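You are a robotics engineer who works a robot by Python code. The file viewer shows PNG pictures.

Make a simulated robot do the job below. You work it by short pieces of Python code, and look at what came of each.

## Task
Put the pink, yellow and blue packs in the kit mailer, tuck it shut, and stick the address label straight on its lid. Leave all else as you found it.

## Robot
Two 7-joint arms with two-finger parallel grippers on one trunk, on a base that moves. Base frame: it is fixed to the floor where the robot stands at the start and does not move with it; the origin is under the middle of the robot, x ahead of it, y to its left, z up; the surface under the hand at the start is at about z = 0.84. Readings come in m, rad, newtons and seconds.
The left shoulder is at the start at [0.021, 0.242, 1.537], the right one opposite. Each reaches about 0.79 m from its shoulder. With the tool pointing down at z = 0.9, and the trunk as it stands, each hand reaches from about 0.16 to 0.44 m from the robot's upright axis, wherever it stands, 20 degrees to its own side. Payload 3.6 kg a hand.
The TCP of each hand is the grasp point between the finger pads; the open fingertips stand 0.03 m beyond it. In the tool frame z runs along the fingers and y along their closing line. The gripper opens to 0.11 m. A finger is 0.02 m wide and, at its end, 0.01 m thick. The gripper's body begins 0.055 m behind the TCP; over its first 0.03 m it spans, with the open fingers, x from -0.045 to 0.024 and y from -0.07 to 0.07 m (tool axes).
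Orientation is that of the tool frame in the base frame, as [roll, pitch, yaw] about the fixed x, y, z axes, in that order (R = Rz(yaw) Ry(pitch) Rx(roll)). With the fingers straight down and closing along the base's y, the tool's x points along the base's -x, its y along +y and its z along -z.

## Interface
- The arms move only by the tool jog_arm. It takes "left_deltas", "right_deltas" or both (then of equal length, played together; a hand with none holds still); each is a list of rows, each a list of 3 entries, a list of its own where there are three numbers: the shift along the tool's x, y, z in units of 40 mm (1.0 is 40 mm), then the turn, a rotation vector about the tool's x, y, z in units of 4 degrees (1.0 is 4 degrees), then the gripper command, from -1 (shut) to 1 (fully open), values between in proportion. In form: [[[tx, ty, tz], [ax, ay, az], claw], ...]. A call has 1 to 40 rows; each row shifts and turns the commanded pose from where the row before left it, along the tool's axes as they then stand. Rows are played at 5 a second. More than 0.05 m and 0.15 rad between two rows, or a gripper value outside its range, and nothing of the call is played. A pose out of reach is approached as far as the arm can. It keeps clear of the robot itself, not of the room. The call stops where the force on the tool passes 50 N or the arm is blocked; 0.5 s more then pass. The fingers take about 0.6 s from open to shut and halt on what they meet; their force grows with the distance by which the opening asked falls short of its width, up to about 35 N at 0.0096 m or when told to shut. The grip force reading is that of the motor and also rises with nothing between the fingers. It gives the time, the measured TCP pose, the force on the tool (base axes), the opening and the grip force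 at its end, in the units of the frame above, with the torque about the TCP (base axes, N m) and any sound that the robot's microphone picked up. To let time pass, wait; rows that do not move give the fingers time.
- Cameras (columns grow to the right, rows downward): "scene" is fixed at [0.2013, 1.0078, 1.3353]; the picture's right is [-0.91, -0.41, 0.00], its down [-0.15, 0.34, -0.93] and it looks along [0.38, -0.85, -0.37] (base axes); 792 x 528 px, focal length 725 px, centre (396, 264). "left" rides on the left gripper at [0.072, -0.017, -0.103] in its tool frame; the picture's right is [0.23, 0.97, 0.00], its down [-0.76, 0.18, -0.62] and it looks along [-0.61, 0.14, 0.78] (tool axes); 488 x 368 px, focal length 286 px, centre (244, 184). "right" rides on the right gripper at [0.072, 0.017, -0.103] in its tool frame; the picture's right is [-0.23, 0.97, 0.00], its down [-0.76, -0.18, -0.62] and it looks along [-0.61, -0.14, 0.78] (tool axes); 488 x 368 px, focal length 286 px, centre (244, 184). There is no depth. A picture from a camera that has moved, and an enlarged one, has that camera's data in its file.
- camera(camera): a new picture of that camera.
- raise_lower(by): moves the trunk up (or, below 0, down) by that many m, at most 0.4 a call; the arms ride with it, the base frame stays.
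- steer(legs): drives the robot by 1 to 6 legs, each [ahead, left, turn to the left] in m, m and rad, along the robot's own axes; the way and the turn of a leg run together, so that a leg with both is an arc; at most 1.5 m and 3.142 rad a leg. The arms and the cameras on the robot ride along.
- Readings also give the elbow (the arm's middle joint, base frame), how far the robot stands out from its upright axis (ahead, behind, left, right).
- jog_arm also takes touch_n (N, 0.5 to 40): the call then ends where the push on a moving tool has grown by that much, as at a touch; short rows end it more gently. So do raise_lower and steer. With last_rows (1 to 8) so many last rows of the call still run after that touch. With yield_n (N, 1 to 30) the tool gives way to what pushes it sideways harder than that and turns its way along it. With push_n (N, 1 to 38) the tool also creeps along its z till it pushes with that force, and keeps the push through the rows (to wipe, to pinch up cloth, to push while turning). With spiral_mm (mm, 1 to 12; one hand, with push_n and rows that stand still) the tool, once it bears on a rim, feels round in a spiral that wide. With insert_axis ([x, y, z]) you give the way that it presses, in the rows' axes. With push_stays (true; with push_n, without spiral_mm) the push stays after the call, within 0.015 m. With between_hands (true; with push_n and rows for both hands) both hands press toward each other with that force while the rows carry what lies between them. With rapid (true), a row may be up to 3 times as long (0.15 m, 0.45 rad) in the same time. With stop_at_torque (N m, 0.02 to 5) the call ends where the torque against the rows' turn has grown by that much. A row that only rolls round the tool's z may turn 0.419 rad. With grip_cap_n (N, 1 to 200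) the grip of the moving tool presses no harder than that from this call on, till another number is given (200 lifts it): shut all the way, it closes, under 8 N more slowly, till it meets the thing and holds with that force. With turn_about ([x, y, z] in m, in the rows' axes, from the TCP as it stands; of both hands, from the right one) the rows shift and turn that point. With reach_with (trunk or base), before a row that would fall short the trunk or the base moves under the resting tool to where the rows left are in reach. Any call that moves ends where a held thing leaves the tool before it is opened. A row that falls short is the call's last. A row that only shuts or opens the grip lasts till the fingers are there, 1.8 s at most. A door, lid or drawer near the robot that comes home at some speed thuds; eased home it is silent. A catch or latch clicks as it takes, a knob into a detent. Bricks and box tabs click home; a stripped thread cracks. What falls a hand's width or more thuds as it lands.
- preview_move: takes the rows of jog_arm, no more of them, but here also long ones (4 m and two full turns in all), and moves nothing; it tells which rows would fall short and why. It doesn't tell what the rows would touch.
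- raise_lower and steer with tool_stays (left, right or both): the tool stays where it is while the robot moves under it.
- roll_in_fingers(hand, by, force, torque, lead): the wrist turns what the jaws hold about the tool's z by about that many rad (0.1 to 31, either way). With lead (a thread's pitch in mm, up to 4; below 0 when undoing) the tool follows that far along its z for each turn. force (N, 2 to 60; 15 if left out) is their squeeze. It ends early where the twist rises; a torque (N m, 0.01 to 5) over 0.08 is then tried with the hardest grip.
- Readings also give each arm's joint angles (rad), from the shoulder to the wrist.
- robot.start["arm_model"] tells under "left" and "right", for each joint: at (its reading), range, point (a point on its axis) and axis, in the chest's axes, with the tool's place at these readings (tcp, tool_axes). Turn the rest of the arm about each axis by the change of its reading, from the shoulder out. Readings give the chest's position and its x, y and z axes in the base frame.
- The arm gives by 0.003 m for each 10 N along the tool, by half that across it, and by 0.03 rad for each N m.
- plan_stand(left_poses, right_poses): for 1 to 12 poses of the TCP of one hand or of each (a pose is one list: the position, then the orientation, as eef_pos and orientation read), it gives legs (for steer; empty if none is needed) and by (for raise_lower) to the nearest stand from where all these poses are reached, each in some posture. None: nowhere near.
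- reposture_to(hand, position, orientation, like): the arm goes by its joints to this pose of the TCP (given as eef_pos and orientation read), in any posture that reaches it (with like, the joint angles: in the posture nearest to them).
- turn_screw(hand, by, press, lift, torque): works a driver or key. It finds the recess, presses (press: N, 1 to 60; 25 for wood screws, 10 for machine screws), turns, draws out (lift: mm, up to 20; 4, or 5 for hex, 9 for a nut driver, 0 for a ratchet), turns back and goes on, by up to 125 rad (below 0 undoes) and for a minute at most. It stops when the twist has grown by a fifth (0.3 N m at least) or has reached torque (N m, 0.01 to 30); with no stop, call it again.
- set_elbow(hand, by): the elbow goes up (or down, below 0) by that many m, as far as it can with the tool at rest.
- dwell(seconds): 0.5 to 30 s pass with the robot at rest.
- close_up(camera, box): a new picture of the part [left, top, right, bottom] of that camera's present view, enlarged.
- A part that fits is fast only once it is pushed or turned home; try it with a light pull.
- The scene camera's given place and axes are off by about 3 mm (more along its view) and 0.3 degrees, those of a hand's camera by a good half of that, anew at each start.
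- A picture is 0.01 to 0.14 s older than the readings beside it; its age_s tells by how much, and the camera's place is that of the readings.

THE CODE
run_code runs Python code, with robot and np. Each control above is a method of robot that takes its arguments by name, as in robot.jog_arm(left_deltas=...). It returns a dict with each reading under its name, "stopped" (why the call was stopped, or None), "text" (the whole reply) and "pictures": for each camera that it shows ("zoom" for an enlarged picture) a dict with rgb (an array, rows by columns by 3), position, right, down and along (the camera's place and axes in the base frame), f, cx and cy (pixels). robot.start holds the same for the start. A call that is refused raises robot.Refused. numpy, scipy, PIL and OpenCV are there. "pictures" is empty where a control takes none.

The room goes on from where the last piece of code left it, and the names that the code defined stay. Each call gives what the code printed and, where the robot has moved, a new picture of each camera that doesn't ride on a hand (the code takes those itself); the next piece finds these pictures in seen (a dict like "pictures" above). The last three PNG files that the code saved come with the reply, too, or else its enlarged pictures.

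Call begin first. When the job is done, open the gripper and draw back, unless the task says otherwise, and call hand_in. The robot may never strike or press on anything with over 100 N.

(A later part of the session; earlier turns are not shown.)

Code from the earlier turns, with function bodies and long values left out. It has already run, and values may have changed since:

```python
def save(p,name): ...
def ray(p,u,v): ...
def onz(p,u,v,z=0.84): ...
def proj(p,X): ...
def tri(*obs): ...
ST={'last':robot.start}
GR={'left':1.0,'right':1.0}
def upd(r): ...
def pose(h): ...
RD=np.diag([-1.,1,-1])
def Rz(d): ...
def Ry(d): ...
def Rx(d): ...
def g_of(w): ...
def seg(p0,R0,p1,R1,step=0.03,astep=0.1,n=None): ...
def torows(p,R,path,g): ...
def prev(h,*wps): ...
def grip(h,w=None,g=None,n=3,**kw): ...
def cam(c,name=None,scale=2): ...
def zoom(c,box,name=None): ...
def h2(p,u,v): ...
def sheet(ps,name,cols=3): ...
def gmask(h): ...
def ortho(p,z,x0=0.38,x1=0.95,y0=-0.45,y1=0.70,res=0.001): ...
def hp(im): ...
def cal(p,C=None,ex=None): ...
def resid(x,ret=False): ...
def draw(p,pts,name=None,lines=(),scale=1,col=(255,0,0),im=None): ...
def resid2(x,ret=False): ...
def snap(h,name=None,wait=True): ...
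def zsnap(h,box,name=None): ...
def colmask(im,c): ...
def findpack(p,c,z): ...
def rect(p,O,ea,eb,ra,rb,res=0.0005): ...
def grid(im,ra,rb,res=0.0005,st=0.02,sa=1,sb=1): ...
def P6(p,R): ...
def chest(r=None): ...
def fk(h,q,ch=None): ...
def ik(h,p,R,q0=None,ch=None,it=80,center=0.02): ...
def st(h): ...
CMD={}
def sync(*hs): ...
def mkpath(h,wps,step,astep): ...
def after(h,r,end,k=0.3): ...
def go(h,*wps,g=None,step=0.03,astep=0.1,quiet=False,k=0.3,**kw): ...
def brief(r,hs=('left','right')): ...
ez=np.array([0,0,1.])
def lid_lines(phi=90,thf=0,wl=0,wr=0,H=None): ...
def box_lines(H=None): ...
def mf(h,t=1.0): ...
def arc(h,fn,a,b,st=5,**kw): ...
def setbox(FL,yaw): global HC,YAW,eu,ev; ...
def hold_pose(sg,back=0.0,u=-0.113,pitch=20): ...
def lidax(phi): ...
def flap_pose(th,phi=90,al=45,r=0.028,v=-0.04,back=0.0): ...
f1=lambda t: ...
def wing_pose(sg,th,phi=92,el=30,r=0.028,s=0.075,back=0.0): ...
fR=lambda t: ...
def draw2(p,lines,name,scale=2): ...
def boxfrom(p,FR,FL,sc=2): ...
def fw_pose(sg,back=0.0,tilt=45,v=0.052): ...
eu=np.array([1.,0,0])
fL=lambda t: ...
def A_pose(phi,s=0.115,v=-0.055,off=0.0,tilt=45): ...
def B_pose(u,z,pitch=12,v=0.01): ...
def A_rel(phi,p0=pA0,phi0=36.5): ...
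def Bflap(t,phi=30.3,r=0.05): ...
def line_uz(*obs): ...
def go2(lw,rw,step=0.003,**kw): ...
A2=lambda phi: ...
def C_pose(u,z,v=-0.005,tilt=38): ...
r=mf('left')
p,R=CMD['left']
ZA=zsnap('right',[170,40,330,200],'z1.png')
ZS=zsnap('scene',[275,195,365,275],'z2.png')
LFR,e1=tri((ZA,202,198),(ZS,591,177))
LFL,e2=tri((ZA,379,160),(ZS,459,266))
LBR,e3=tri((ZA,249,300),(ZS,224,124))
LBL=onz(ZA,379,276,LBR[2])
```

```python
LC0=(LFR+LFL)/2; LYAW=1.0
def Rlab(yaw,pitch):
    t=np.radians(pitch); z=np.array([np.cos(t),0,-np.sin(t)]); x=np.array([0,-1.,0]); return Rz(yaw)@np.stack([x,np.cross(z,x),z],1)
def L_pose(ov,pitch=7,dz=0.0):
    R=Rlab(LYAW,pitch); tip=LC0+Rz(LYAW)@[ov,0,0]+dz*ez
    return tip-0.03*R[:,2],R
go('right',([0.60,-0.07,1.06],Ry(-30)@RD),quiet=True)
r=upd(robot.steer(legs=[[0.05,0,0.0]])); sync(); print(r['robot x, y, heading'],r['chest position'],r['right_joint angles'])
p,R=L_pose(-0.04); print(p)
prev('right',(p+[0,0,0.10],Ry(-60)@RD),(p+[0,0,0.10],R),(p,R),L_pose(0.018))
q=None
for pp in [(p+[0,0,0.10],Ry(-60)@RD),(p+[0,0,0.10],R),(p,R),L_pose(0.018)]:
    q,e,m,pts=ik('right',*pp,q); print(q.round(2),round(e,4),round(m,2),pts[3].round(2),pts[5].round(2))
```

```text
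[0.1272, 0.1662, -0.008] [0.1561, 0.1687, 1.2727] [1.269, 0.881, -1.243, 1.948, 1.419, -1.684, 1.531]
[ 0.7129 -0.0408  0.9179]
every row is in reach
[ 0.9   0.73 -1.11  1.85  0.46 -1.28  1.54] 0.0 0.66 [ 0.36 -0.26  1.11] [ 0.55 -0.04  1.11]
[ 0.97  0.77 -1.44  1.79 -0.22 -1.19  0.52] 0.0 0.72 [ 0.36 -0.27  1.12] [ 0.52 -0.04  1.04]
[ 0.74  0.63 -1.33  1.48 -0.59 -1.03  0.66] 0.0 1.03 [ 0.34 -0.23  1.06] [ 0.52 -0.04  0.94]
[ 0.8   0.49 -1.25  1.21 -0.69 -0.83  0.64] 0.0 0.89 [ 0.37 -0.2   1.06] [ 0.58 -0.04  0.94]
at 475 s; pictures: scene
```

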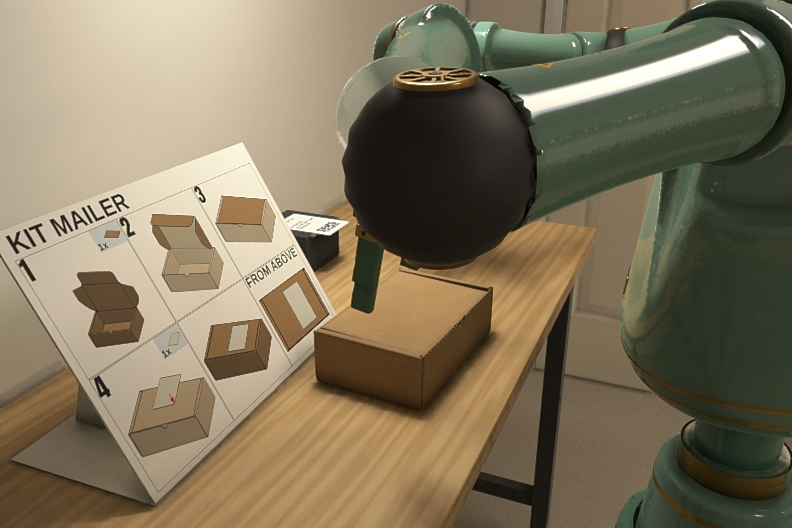

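```python
r=prev('left',([0.55,0.33,1.22],Rz(-25)@Ry(-45)@RD))
if 'every row' in r['text']: go('left',([0.55,0.33,1.22],Rz(-25)@Ry(-45)@RD))
print(ST['last']['left_joint angles'])
p,R=L_pose(-0.04)
go('right',(p+[0,0,0.10],Ry(-60)@RD),(p+[0,0,0.10],R),(p+[0,0,0.03],R),g=g_of(0.03),quiet=True)
go('right',(p,R),step=0.006,touch_n=3)
RA=snap('right','r.png'); ZS=zsnap('scene',[275,160,455,290],'z2.png'); print(ST['last']['right_elbow'])
```

```text
every row is in reach
t=476.6 stopped=None
  left p=[0.5489, 0.3291, 1.2202] o=[-180.    44.7  155.4] F=[0.8, 0.1, -0.2] T=[-0.02, -0.02, 0.03] w=0.1001 gf=0.0
[1.529, 0.979, -1.077, 2.429, 1.702, -1.744, 1.522]
t=483.9 stopped=None
  right p=[0.7128, -0.0427, 0.9173] o=[-96.9   0.2 -88.8] F=[0.7, -1.2, -0.2] T=[-0.02, -0.04, 0.01] w=0.0298 gf=0.1
[0.395, -0.2316, 1.1181]
at 484 s; pictures: scene, r.png, z2.png
```

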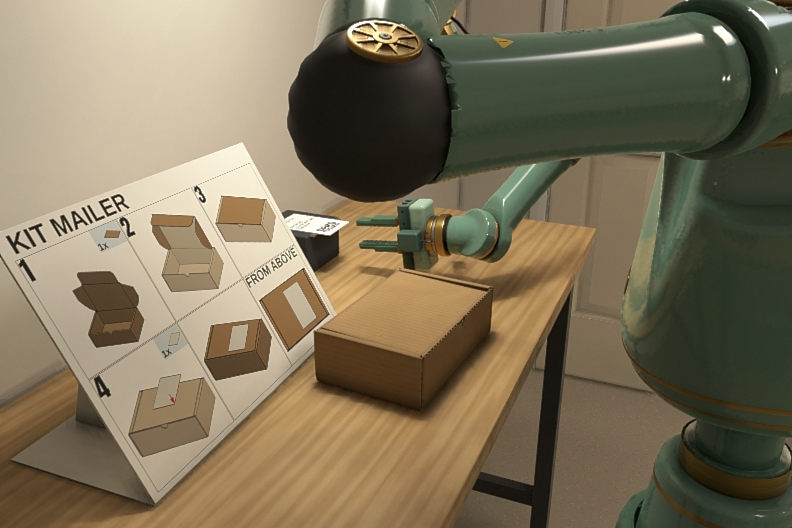

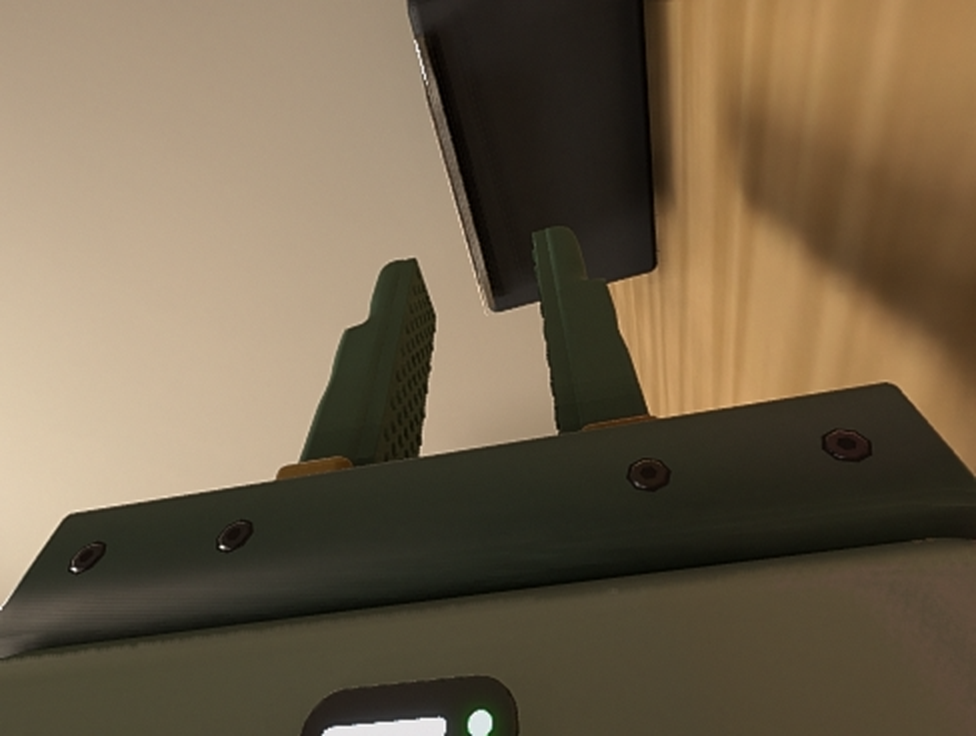

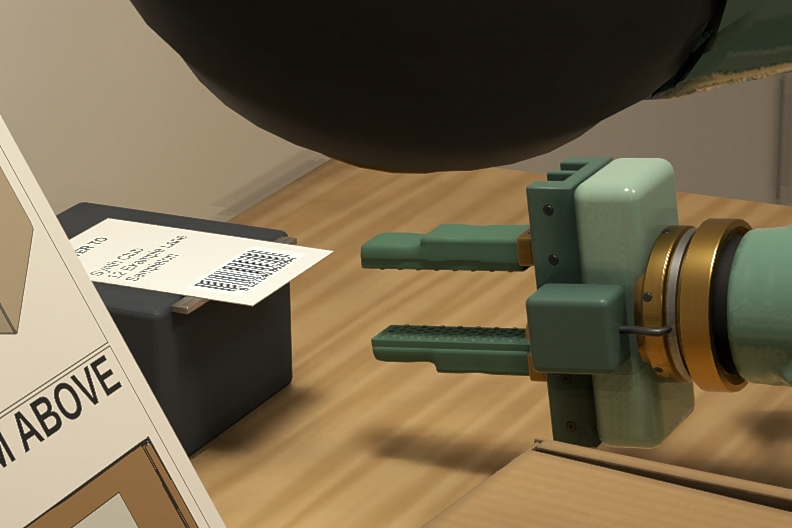

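```python
print([ (lambda o,d:(o+d*(0.783-o[0])/d[0]).round(4))(*ray(RA,u/2,v/2)) for u,v in[(487,313),(428,98)]], RA['position'])
go('right',L_pose(0.0),step=0.005,touch_n=3,quiet=True)
go('right',L_pose(0.017),step=0.002,touch_n=2.5)
RA=snap('right'); lab=[(LFR,LFL),(LFL,LBL),(LBL,LBR),(LBR,LFR)]; draw2(RA,lab,'r.png'); ZR=zsnap('right',[170,40,330,200],'z1.png'); ZS=zsnap('scene',[285,185,385,265],'z2.png')
```

```text
[array([ 0.783 , -0.0015,  0.9146]), array([ 0.783 , -0.0769,  0.9143])] [ 0.6074 -0.1171  0.9095]
t=488.9 stopped=None
  right p=[0.7705, -0.0412, 0.9194] o=[-97.3  -0.1 -89.2] F=[-0.1, 0.2, -0.4] T=[0.01, 0.0, 0.02] w=0.0298 gf=0.0
at 489 s; pictures: scene, r.png, z1.png, z2.png
```

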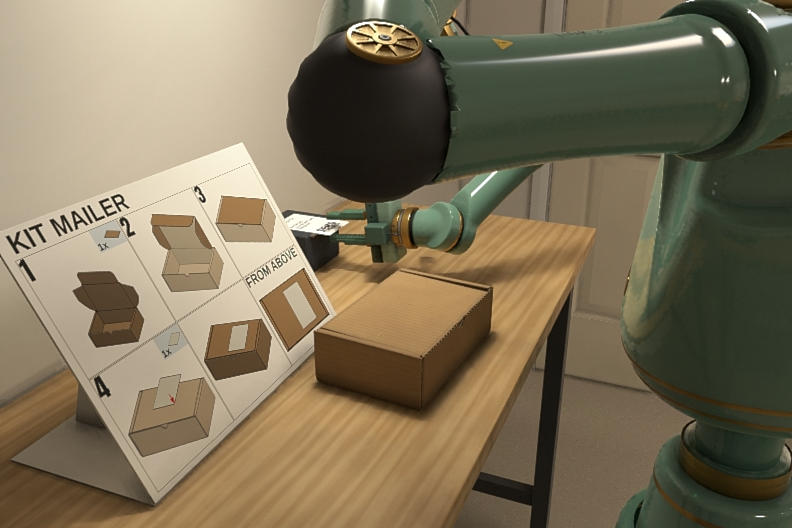

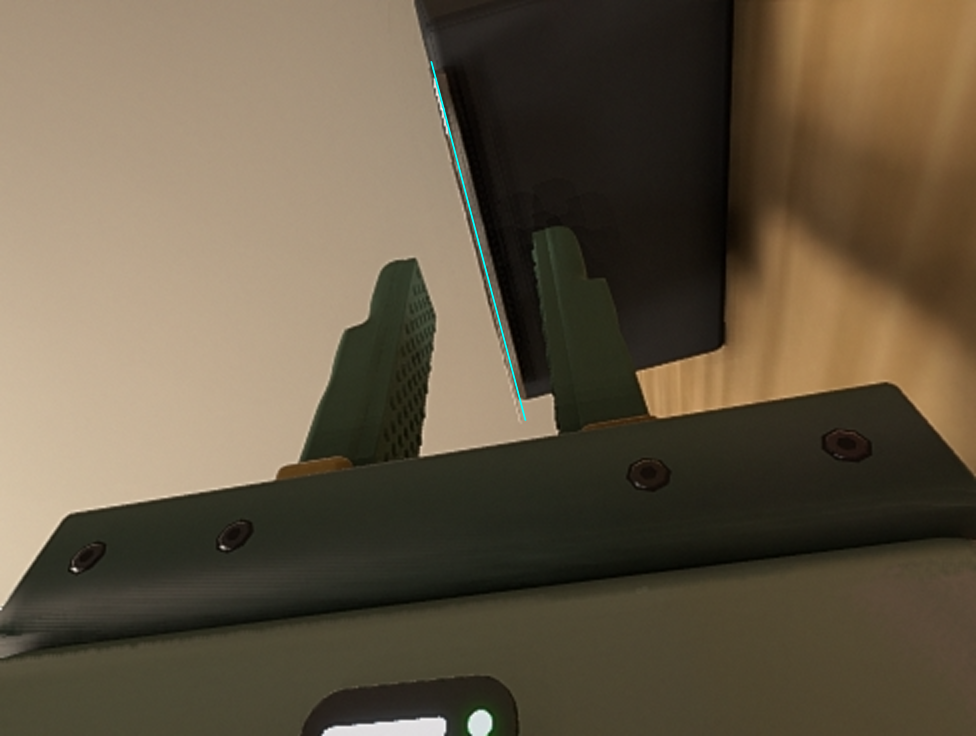

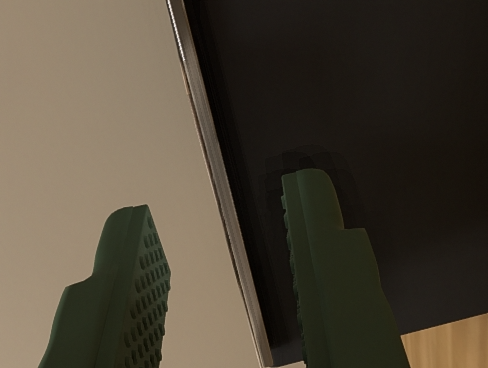

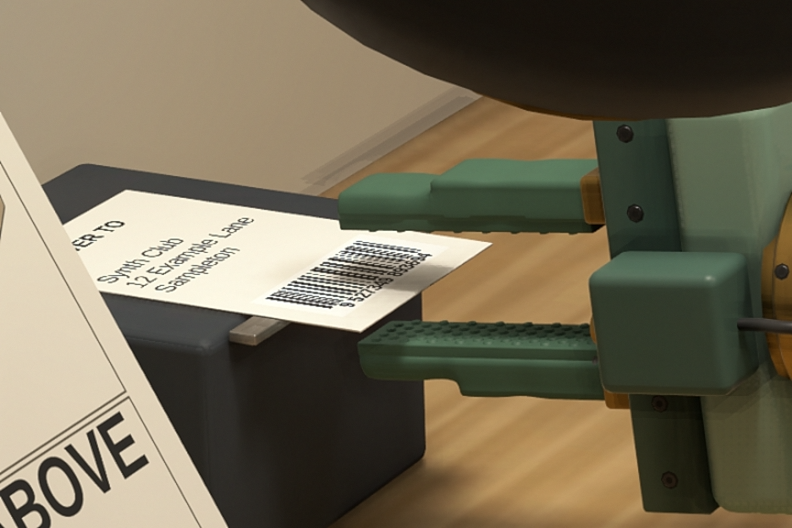

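```python
robot_rows=[[[0,0,0],[0,0,0],g_of(w)] for w in (0.022,0.016,0.011,0.007,0.004,0.0,0.0,0.0)]
r=upd(robot.jog_arm(right_deltas=robot_rows,grip_cap_n=200)); GR['right']=-1; brief(r,('right',))
ZS=zsnap('scene',[285,185,385,265],'z1.png')
p,R=CMD['right']; pL,RL=p.copy(),R.copy()
r=go('right',(pL+[0,0,0.012],RL),step=0.001,touch_n=6,k=0); mf('right')
RA=snap('right','r.png'); ZS=zsnap('scene',[285,185,385,265],'z2.png')
```

```text
t=491.8 stopped=None
  right p=[0.7704, -0.04, 0.9223] o=[-95.5  -0.2 -89.3] F=[0.0, -0.5, 5.4] T=[0.08, -0.71, -0.04] w=0.0000 gf=33.7
  | left_mean force: [-0.1, 0.04, 0.11]
  | right_mean force: [-0.11, -0.16, 1.47]
t=494.5 stopped=None
  right p=[0.77, -0.0389, 0.9294] o=[-96.8  -0.2 -89.3] F=[0.2, -0.2, 0.5] T=[-0.01, -0.08, 0.01] w=0.0000 gf=33.0
  meanF [-0.01, -0.13, 1.01] T [-0.01, -0.09, 0.02] w 0.0 32.6
at 496 s; pictures: scene, z1.png, r.png, z2.png
```

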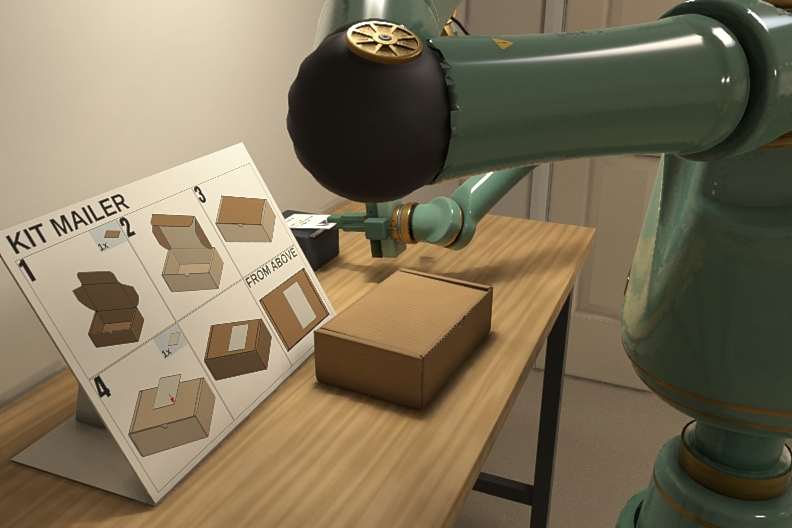

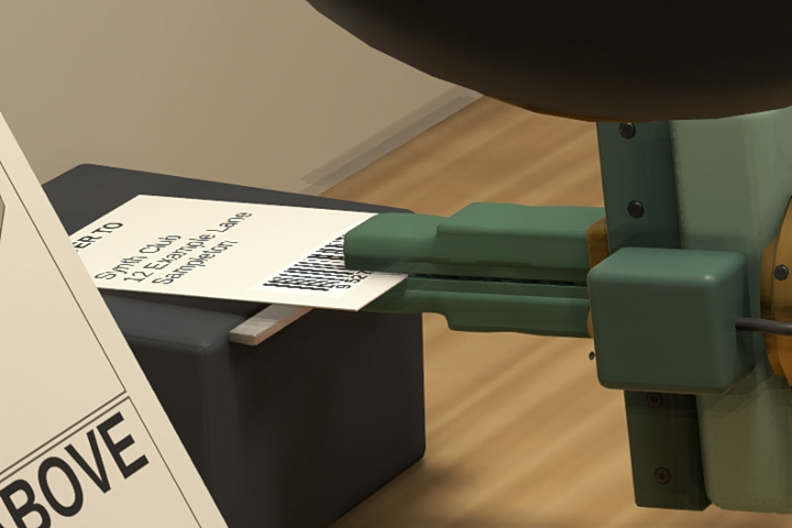

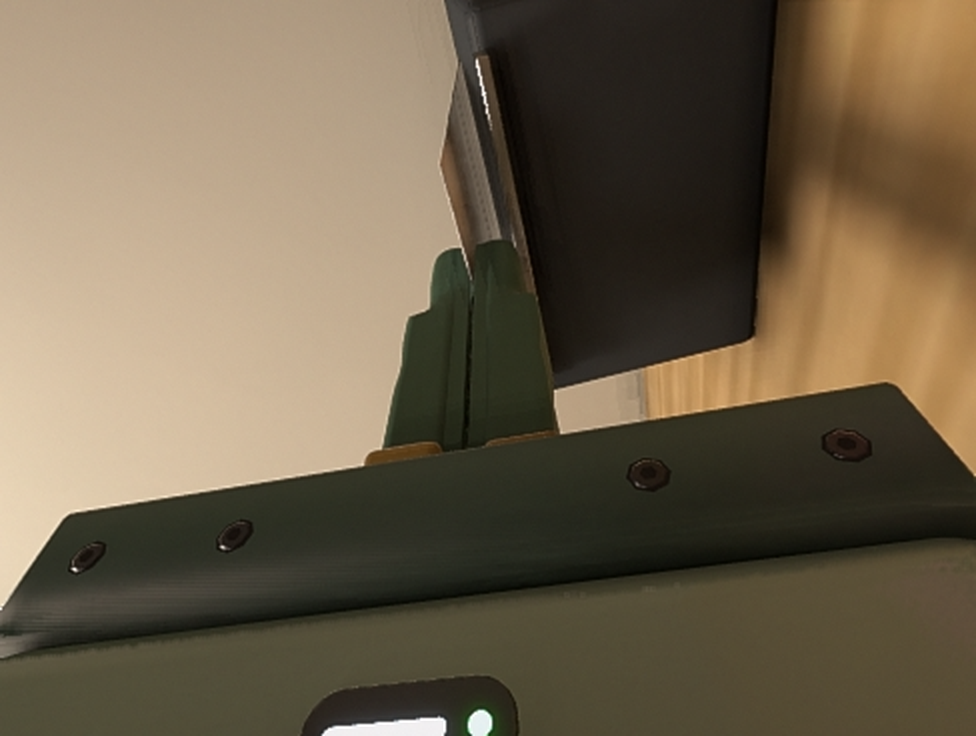

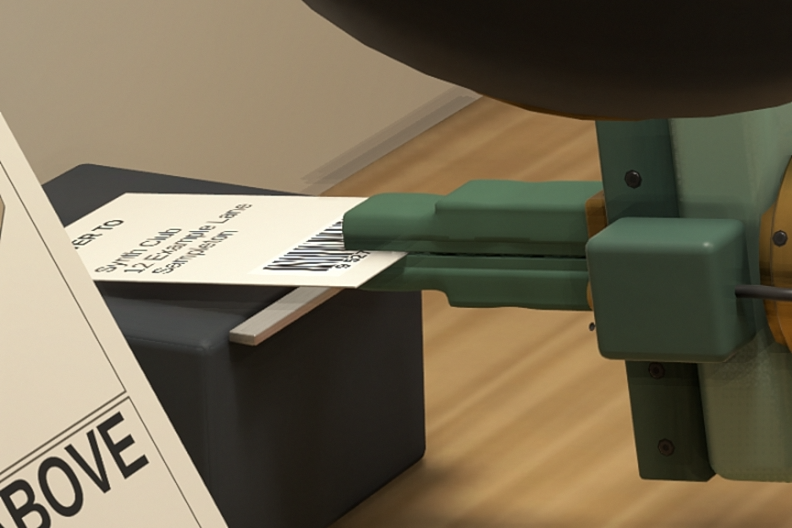

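```python
r=go('right',(pL+[0,0,0.04],RL),step=0.002,touch_n=5,k=0); mf('right')
ZS=zsnap('scene',[275,165,405,275],'z1.png')
if not r['stopped']:
    go('right',(pL+[-0.10,0,0.06],RL),step=0.008)
    RA=snap('right','r.png'); ZS=zsnap('scene',[275,150,455,290],'z2.png')
```

```text
t=499.2 stopped=None
  right p=[0.7691, -0.0381, 0.9585] o=[-97.1  -0.2 -89.3] F=[0.1, -0.2, 0.3] T=[0.01, 0.0, -0.01] w=0.0000 gf=32.8
  meanF [0.18, -0.04, -0.08] T [0.01, -0.03, 0.0] w 0.0 32.8
t=503.3 stopped=None
  right p=[0.6698, -0.0383, 0.9782] o=[-97.1  -0.2 -89.3] F=[0.3, 0.3, 0.8] T=[-0.02, 0.0, -0.01] w=0.0000 gf=32.3
at 504 s; pictures: scene, z1.png, r.png, z2.png
```

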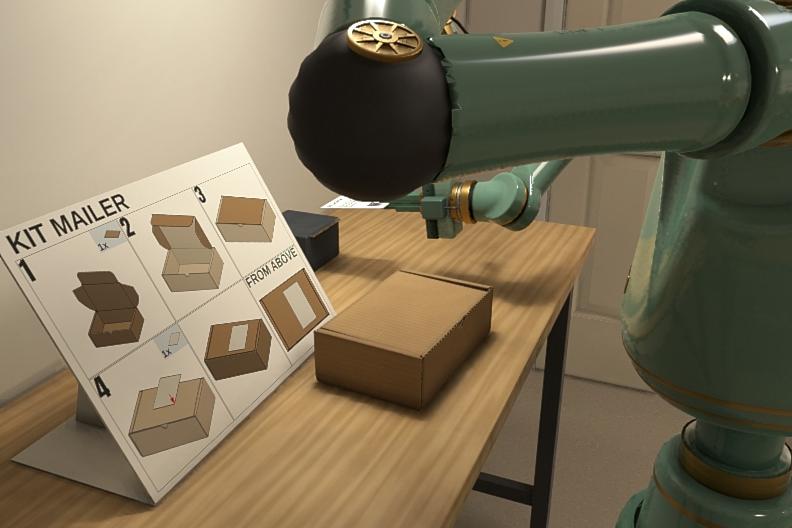

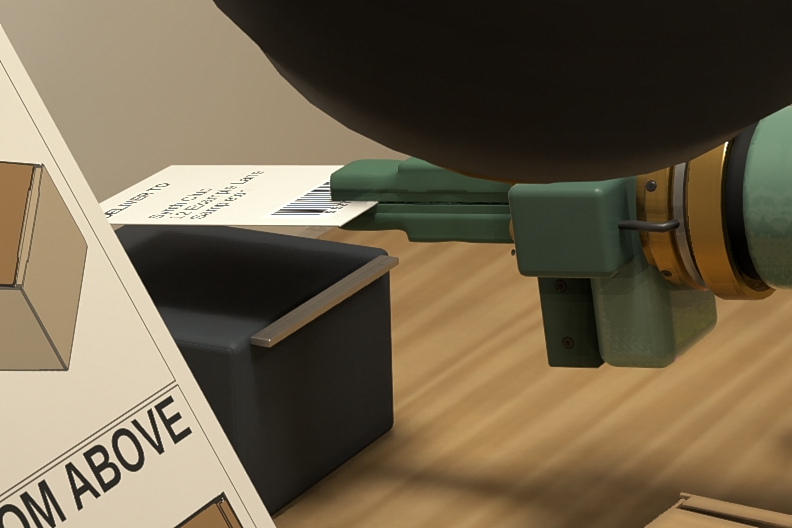

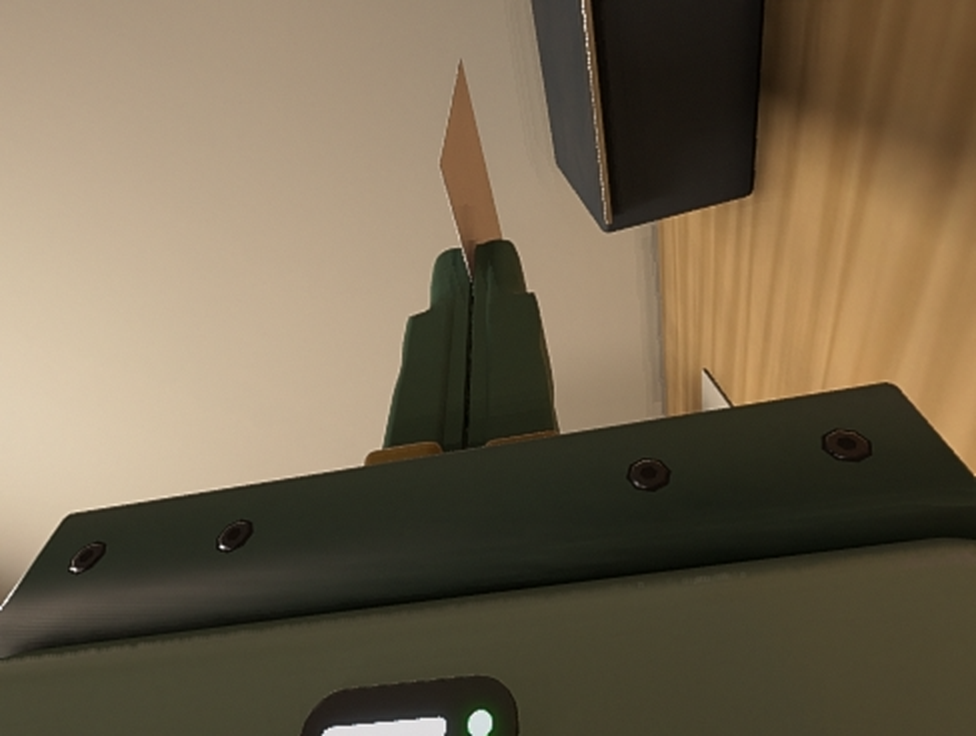

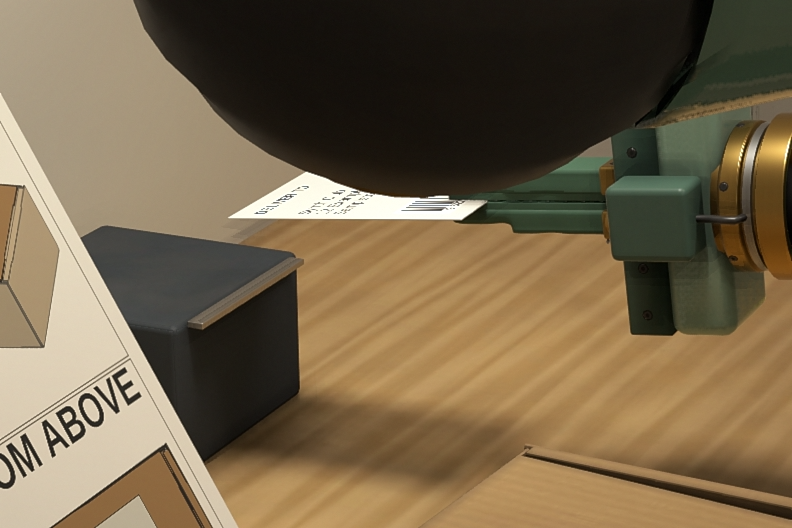

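```python
go('right',(pL+[-0.12,0,0.115],RL),step=0.01,quiet=True)
r=upd(robot.steer(legs=[[-0.135,0.0,0.0],[0,0.11,0]])); sync(); brief(r); print(r['robot x, y, heading'],r['chest position'])
RP=Rlab(-2,10)
prev('right',([0.475,0.10,1.02],RP),([0.475,0.18,1.0],RP),([0.475,0.18,0.935],RP),([0.43,0.18,0.935],RP))
```

```text
t=508.2 stopped=None
  left p=[0.4128, 0.4428, 1.2201] o=[180.   44.9 155.7] F=[-0.4, 0.5, 0.4] T=[-0.01, 0.02, -0.02] w=0.1001 gf=0.0
  right p=[0.5179, 0.0779, 1.0328] o=[-97.1  -0.2 -89. ] F=[-0.3, 1.4, 0.1] T=[-0.02, 0.04, -0.01] w=0.0000 gf=32.4
[-0.0062, 0.2809, -0.004] [0.0211, 0.2806, 1.2726]
every row is in reach
at 508 s; pictures: scene
```

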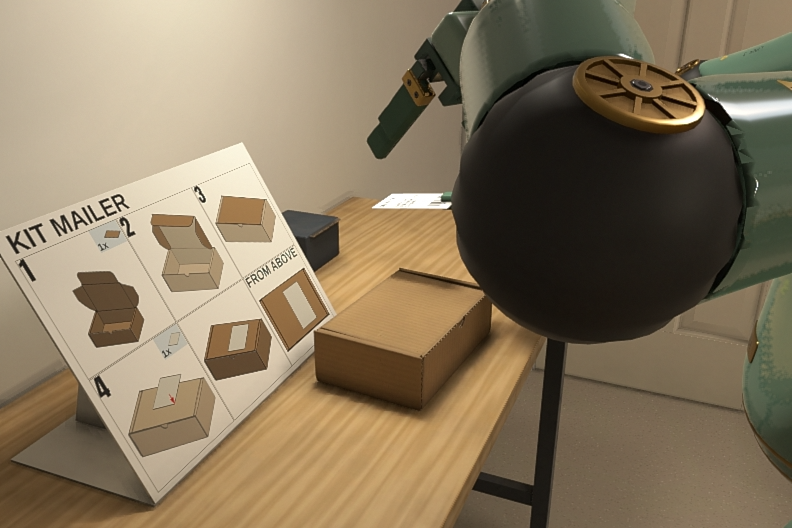

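```python
RV=Rz(-90)@Ry(-12)@RD
r=prev('left',([0.50,0.38,1.14],Rz(-55)@Ry(-25)@RD),([0.55,0.29,1.08],RV))
if 'every row' in r['text']:
    go('right',([0.47,0.03,1.03],RP),step=0.015,quiet=True)
    go('left',([0.50,0.38,1.14],Rz(-55)@Ry(-25)@RD),([0.55,0.29,1.08],RV),g=1)
    LB=snap('left','l0.png'); ZS0=zsnap('scene',[300,250,510,420],'z1.png')
    go('right',([0.475,0.175,1.0],RP),([0.475,0.175,0.96],RP),step=0.012)
    LC=snap('left','l.png')
```

```text
every row is in reach
t=512.9 stopped=None
  left p=[0.5491, 0.2874, 1.077] o=[-179.6   11.8   89.8] F=[-0.7, 0.0, 0.3] T=[-0.01, 0.0, -0.01] w=0.1101 gf=0.0
t=517.2 stopped=None
  right p=[0.4756, 0.1717, 0.9586] o=[-100.    -0.1  -92. ] F=[-0.7, 0.0, -0.4] T=[0.0, -0.02, -0.01] w=0.0000 gf=33.1
at 518 s; pictures: scene, l0.png, z1.png, l.png
```

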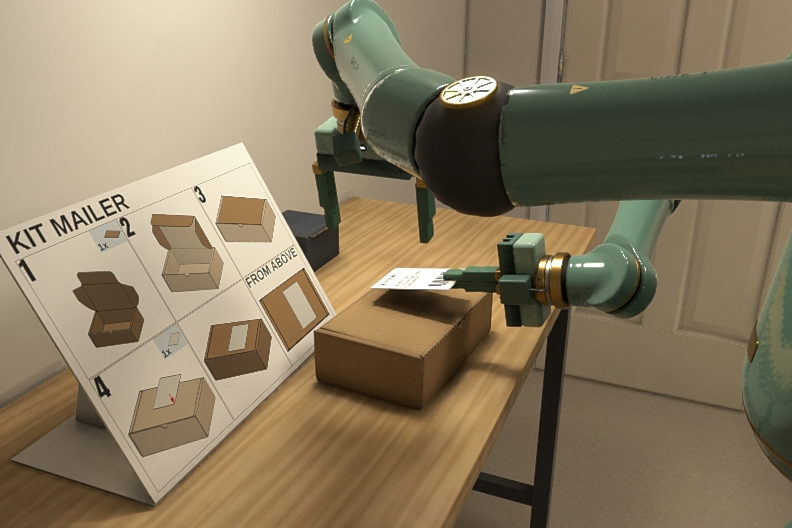

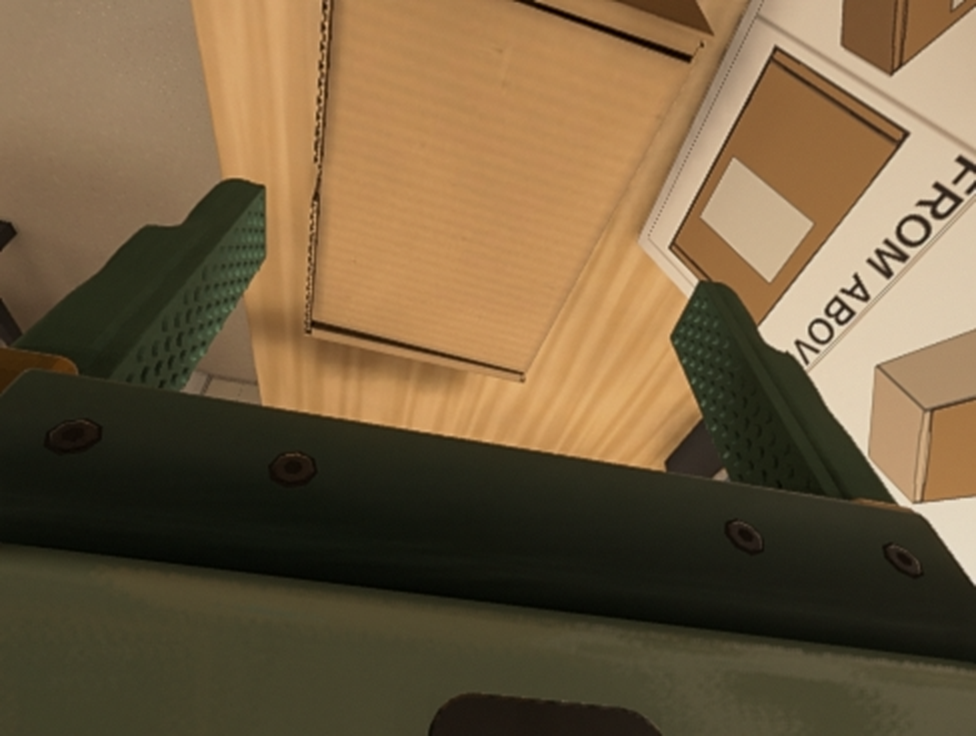

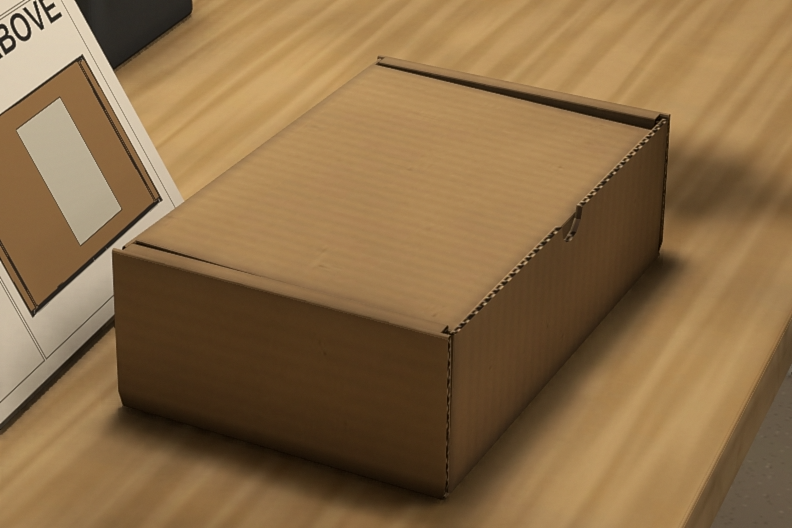

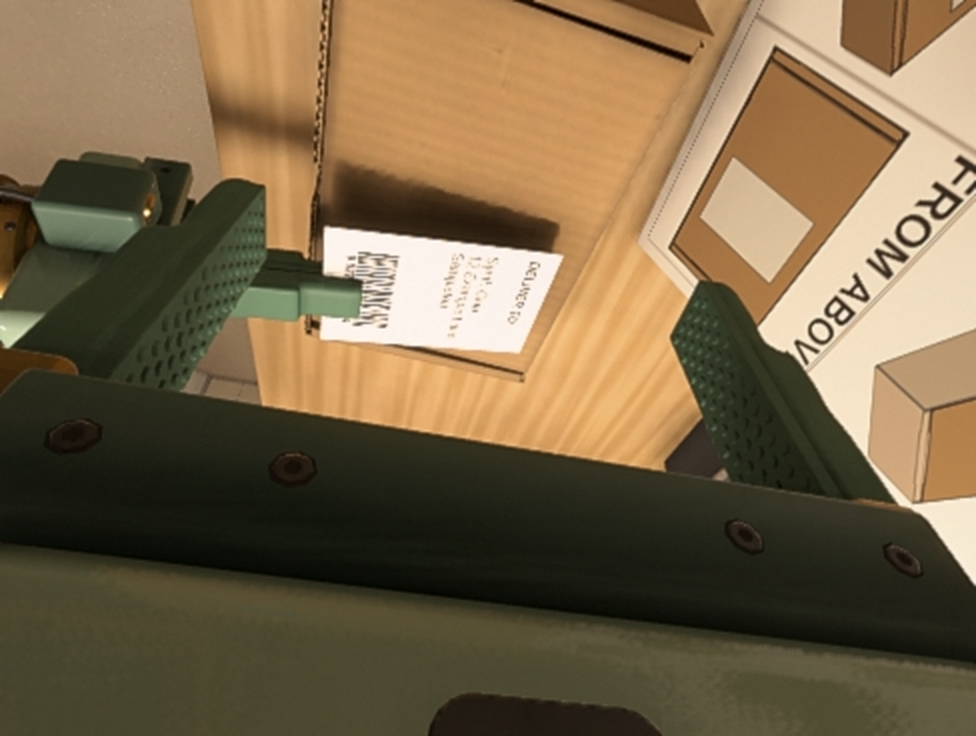

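```python
ZS=zsnap('scene',[355,245,475,325],'z1.png')
for n,a,b in [('FR',(305,334),(670,115)),('BR',(524,381),(378,57)),('BL',(703,44),(112,250))]: print(n,tri(h2(LB,*a),(ZS0,*b)),onz(LB,a[0]/2,a[1]/2,0.912))
print('scene only',[onz(ZS0,*b,0.912) for b in [(450,335),(670,115),(112,250),(378,57)]])
print('front edge',onz(LB,326/2,0,0.912),onz(LB,308/2,330/2,0.912))
p,R=pose('right')
def onplane(c,u,v,p,n):
    o,d=ray(c,u,v); return o+d*((p-o)@n)/(d@n)
LP=np.array([onplane(LC,u/2,v/2,p,R[:,1]) for u,v in [(324,227),(564,255),(521,353),(321,339)]]); print(LP); LT=(LP-p)@R; print(LT)
RA=snap('right'); print([((onplane(RA,u/2,v/2,p,R[:,1])-p)@R).round(4) for u,v in [(461,60),(440,163)]])
draw(ZS,LP,'z1.png');
```

```text
FR (array([0.4662, 0.084 , 0.9118]), [array([ 0.5, -0.5]), array([ 1.2, -1.3])]) [0.4657 0.0831 0.912 ]
BR (array([0.6163, 0.0782, 0.9129]), [array([ 0.6, -0.3]), array([ 1.8, -0.8])]) [0.616  0.0762 0.912 ]
BL (array([0.631 , 0.3051, 0.9099]), [array([ 4.4, -0.6]), array([8.1, 1.3])]) [0.627  0.3045 0.912 ]
scene only [array([0.4809, 0.3168, 0.912 ]), array([0.4662, 0.0861, 0.912 ]), array([0.6325, 0.3089, 0.912 ]), array([0.6176, 0.0774, 0.912 ])]
front edge [0.4782 0.2844 0.912 ] [0.4677 0.0876 0.912 ]
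[[0.488  0.2103 0.9567]
 [0.6004 0.2077 0.9366]
 [0.5993 0.131  0.9365]
 [0.4866 0.1343 0.9567]]
[[-0.0395 -0.      0.0112]
 [-0.0409 -0.      0.1254]
 [ 0.0357 -0.      0.127 ]
 [ 0.0365 -0.      0.0125]]
[array([0.0336, 0.    , 0.1303]), array([ 0.0344, -0.    ,  0.0186])]
at 518 s; pictures: scene, z1.png
```

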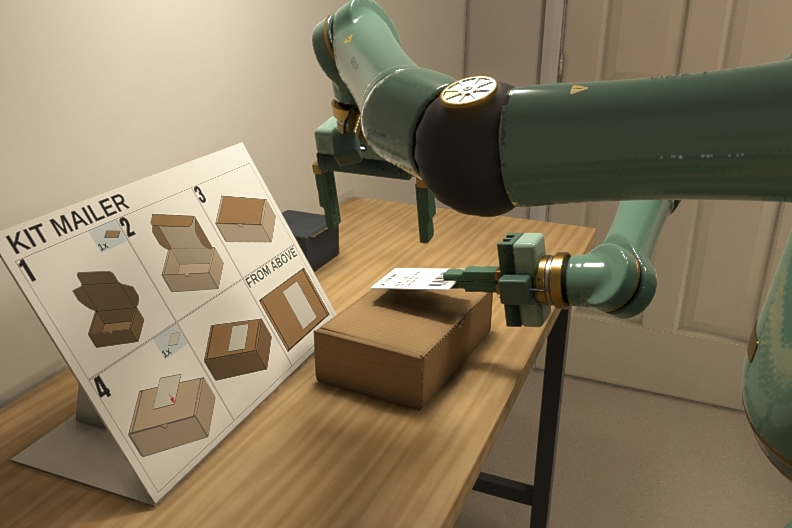

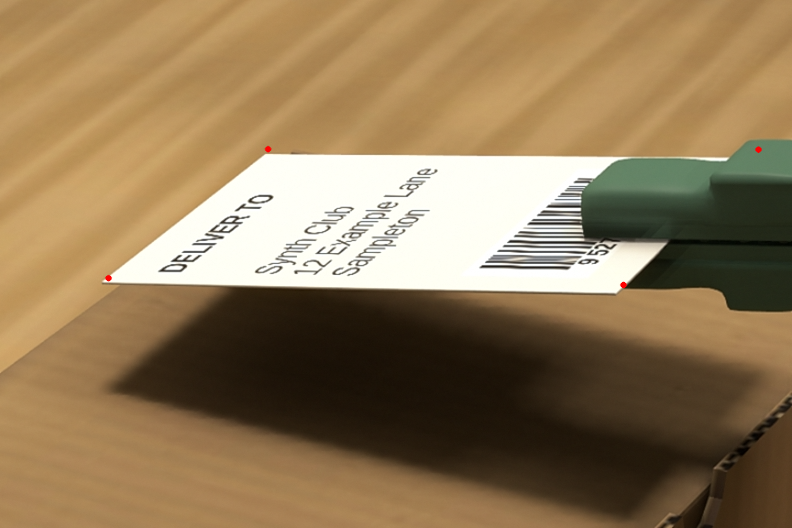

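```python
BC=np.array([0.5477,0.1962,0.912]); YAW=-3.1; eu=Rz(YAW)@[1,0,0]; ev=Rz(YAW)@[0,1,0]; HC=BC+0.074*eu-0.001*ez
FAR=BC+0.058*eu-0.018*ev
def place_pose(dz,pitch=9):
    R=Rlab(YAW-0.6,pitch); return FAR+dz*ez-R@np.array([-0.0026,0,0.127]),R
go('right',place_pose(0.02),step=0.006,quiet=True); go('right',place_pose(0.006),step=0.002)
LC=snap('left'); p,R=pose('right')
tgt=[FAR+a*eu+b*ev for a,b in[(0,.038),(0,-.038),(-.114,-.038),(-.114,.038)]]
ZL=zsnap('left',[130,60,330,200],'z2.png')
draw2(LC,box_lines()[:4]+list(zip(tgt,tgt[1:]+tgt[:1])),'l.png')
ZS=zsnap('scene',[340,250,510,370],'z1.png')
```

```text
t=520.7 stopped=None
  right p=[0.4793, 0.1802, 0.9383] o=[-99.1  -0.2 -93.8] F=[-0.2, 0.0, 0.7] T=[-0.01, 0.02, 0.01] w=0.0000 gf=32.5
at 521 s; pictures: scene, z2.png, l.png, z1.png
```

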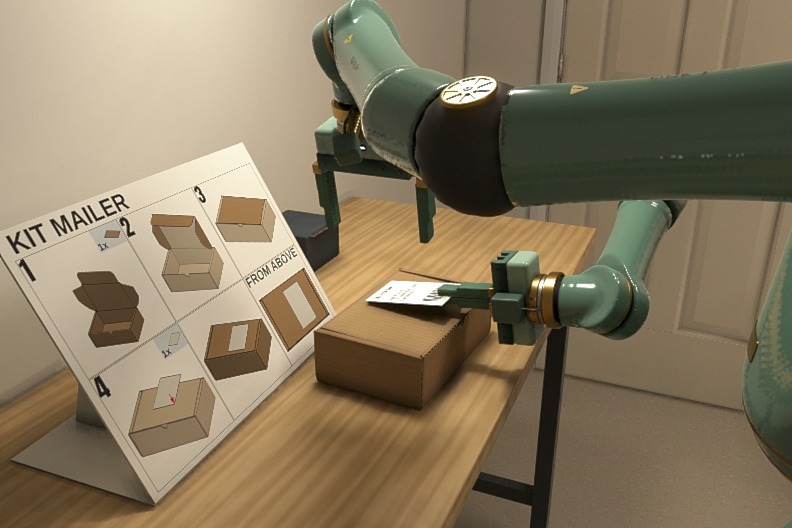

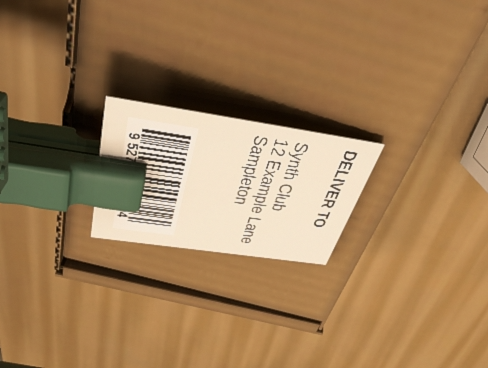

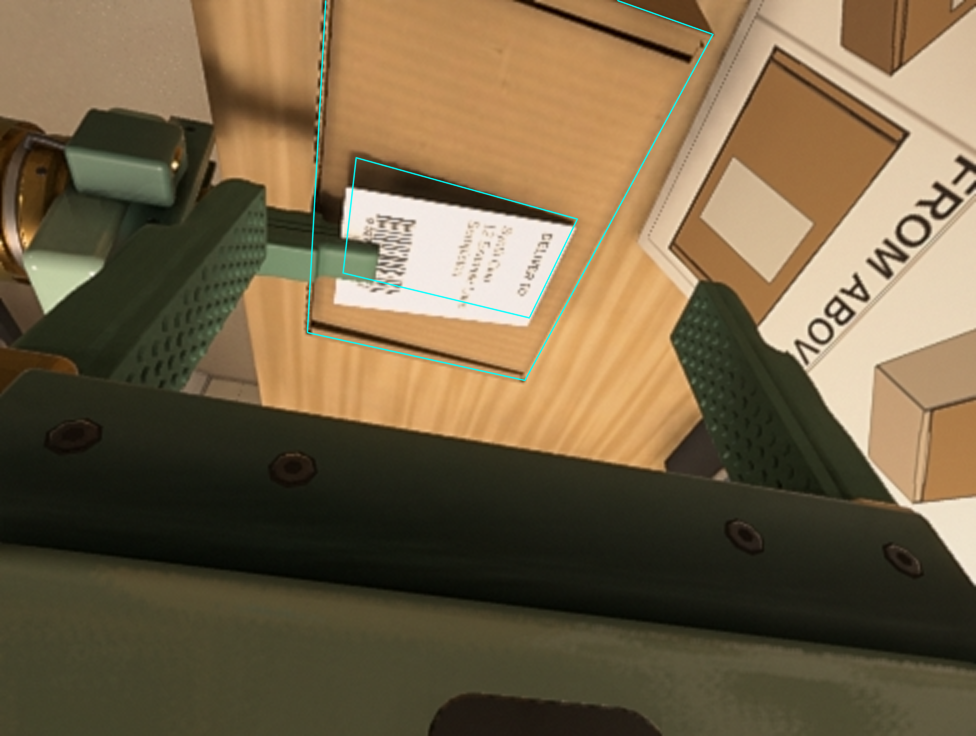

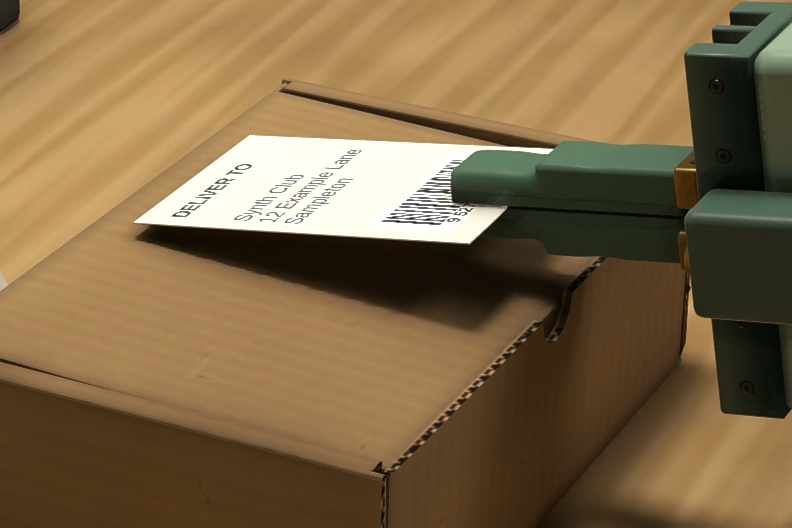

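```python
p,R=pose('right')
Q=np.array([onplane(ZL,u,v,p,R[:,1]) for u,v in [(106,96),(384,144),(326,264),(91,237)]])
ang=lambda a,b:np.degrees(np.arctan2(*(b-a)[[1,0]])).round(2)
print('label',ang(Q[0],Q[1]),ang(Q[3],Q[2]),ang(Q[2],Q[1])-90,ang(Q[3],Q[0])-90,'uv',np.c_[(Q-BC)@eu,(Q-BC)@ev])
print('box',ang(onz(ZL,56,273,.912),onz(ZL,322,333,.912)),ang(onz(ZL,58,272,.912),onz(ZL,72,0,.912))-90)
r=go('right',place_pose(-0.003),step=0.0007,touch_n=1.5,k=0); mf('right')
p,R=pose('right'); print('far edge',p+R@np.array([-0.0026,0,0.127]))
RPIN=Rz(-50)@Ry(-40)@RD
def pin_pose(u,v,z,R=RPIN):
    K=BC+u*eu+v*ev; K[2]=z; return K-0.01*R[:,0]-0.03*R[:,2],R
prev('left',pin_pose(0.046,-0.018,0.98),pin_pose(0.046,-0.018,0.91))
ZS=zsnap('scene',[340,250,510,370],'z1.png'); RA=snap('right','r.png')
```

```text
label -3.2 -2.98 -2.9200000000000017 -3.200000000000003 uv [[-0.0553  0.0194]
 [ 0.0566  0.0192]
 [ 0.0568 -0.0565]
 [-0.0554 -0.0567]]
box -3.59 -2.969999999999999
t=524.1 stopped=stopped in row 12 (right hand): the force on the tool changed by as much as was asked; the commanded pose now lies on the row's line, as far along as the tool got
  right p=[0.4804, 0.1809, 0.9327] o=[-98.7  -0.1 -93.7] F=[0.1, -0.4, 0.3] T=[-0.02, -0.07, -0.03] w=0.0000 gf=33.1
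  | stopped in row 12 (right hand): the force on the tool changed by as much as was asked; the commanded pose now lies on the row's line, as far along as the tool got
  meanF [0.18, 0.21, 0.66] T [-0.01, -0.11, 0.01] w 0.0 32.8
far edge [0.6056 0.175  0.9134]
every row is in reach
at 526 s; pictures: scene, z1.png, r.png
```

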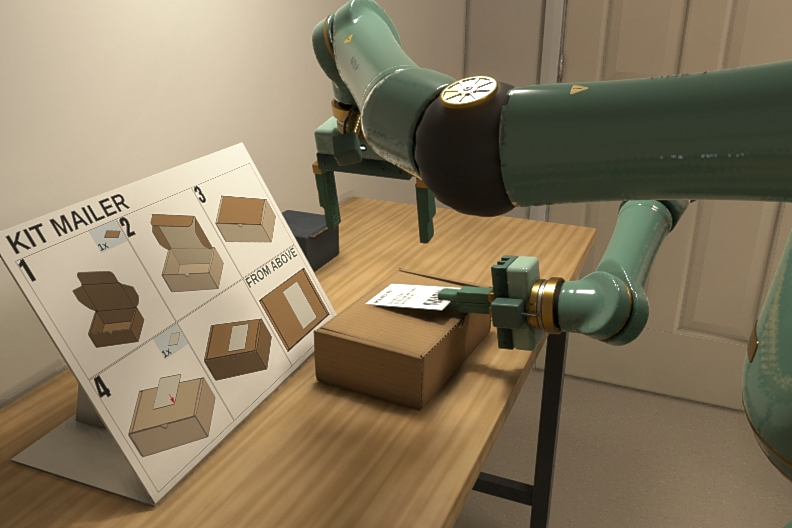

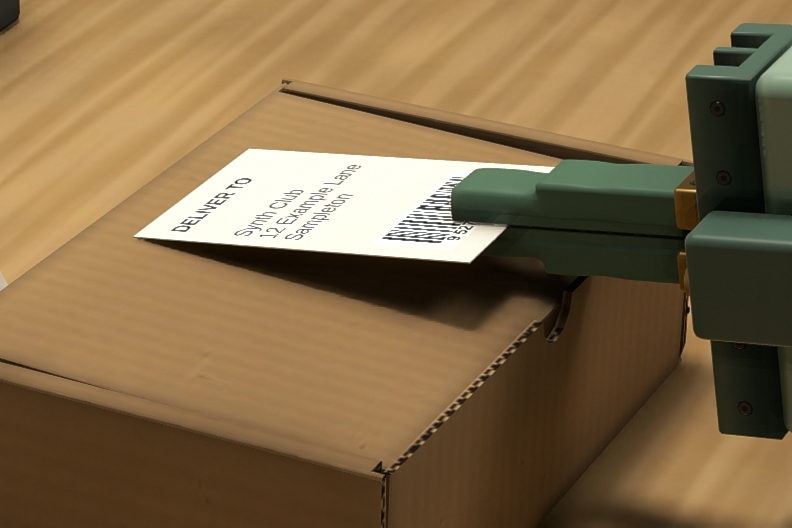

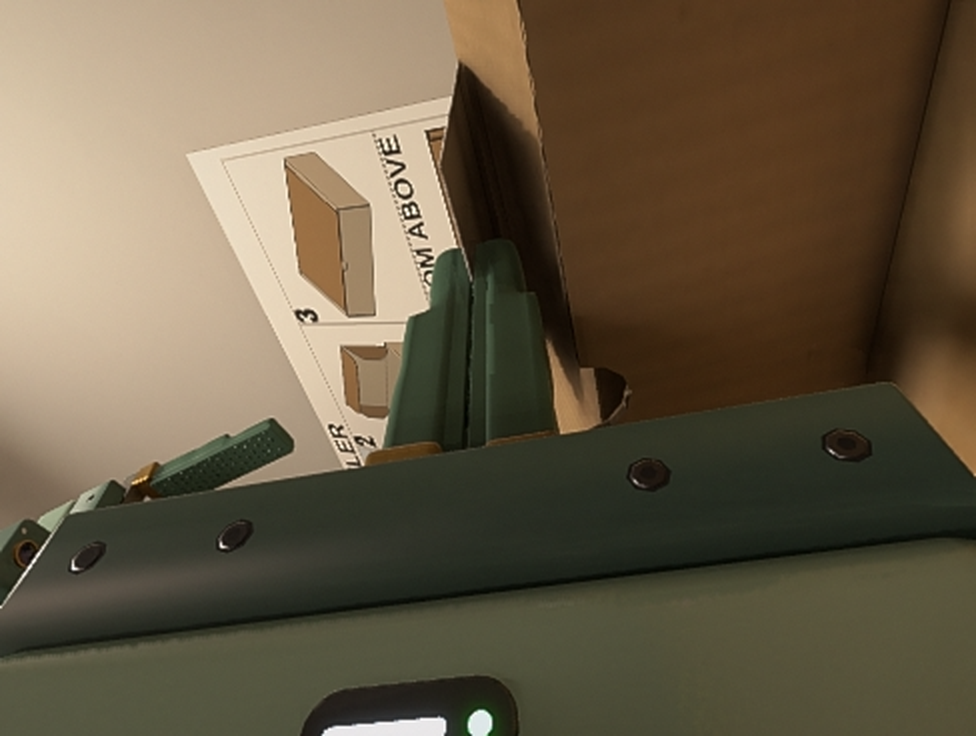

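```python
go('left',pin_pose(0.046,0.02,1.02),pin_pose(0.046,-0.018,0.96),pin_pose(0.046,-0.018,0.925),g=g_of(0.0015),step=0.015)
r=go('left',pin_pose(0.046,-0.018,0.908),step=0.001,touch_n=2.5,k=0); r=mf('left'); print(r['right_mean force'],r['right_eef_pos'])
ZS=zsnap('scene',[340,250,510,370],'z1.png'); RA=snap('right','r.png'); LC=snap('left','l.png')
```

```text
t=529.3 stopped=None
  left p=[0.5838, 0.1855, 0.9524] o=[-179.9   39.8  129.8] F=[-0.5, -0.3, -0.8] T=[0.0, 0.01, 0.0] w=0.0000 gf=25.6
t=531.6 stopped=stopped in row 9 (left hand): the force on the tool changed by as much as was asked; the commanded pose now lies on the row's line, as far along as the tool got
  left p=[0.585, 0.1834, 0.9456] o=[-179.9   39.8  129.8] F=[-0.5, 0.3, 1.6] T=[-0.01, -0.01, -0.03] w=0.0000 gf=25.7
  | stopped in row 9 (left hand): the force on the tool changed by as much as was asked; the commanded pose now lies on the row's line, as far along as the tool got
  meanF [-0.49, 0.15, 1.42] T [-0.04, -0.01, -0.05] w 0.0 24.9
[-0.08, 0.06, 0.56] [0.4788, 0.1809, 0.9324]
at 534 s; pictures: scene, z1.png, r.png, l.png
```

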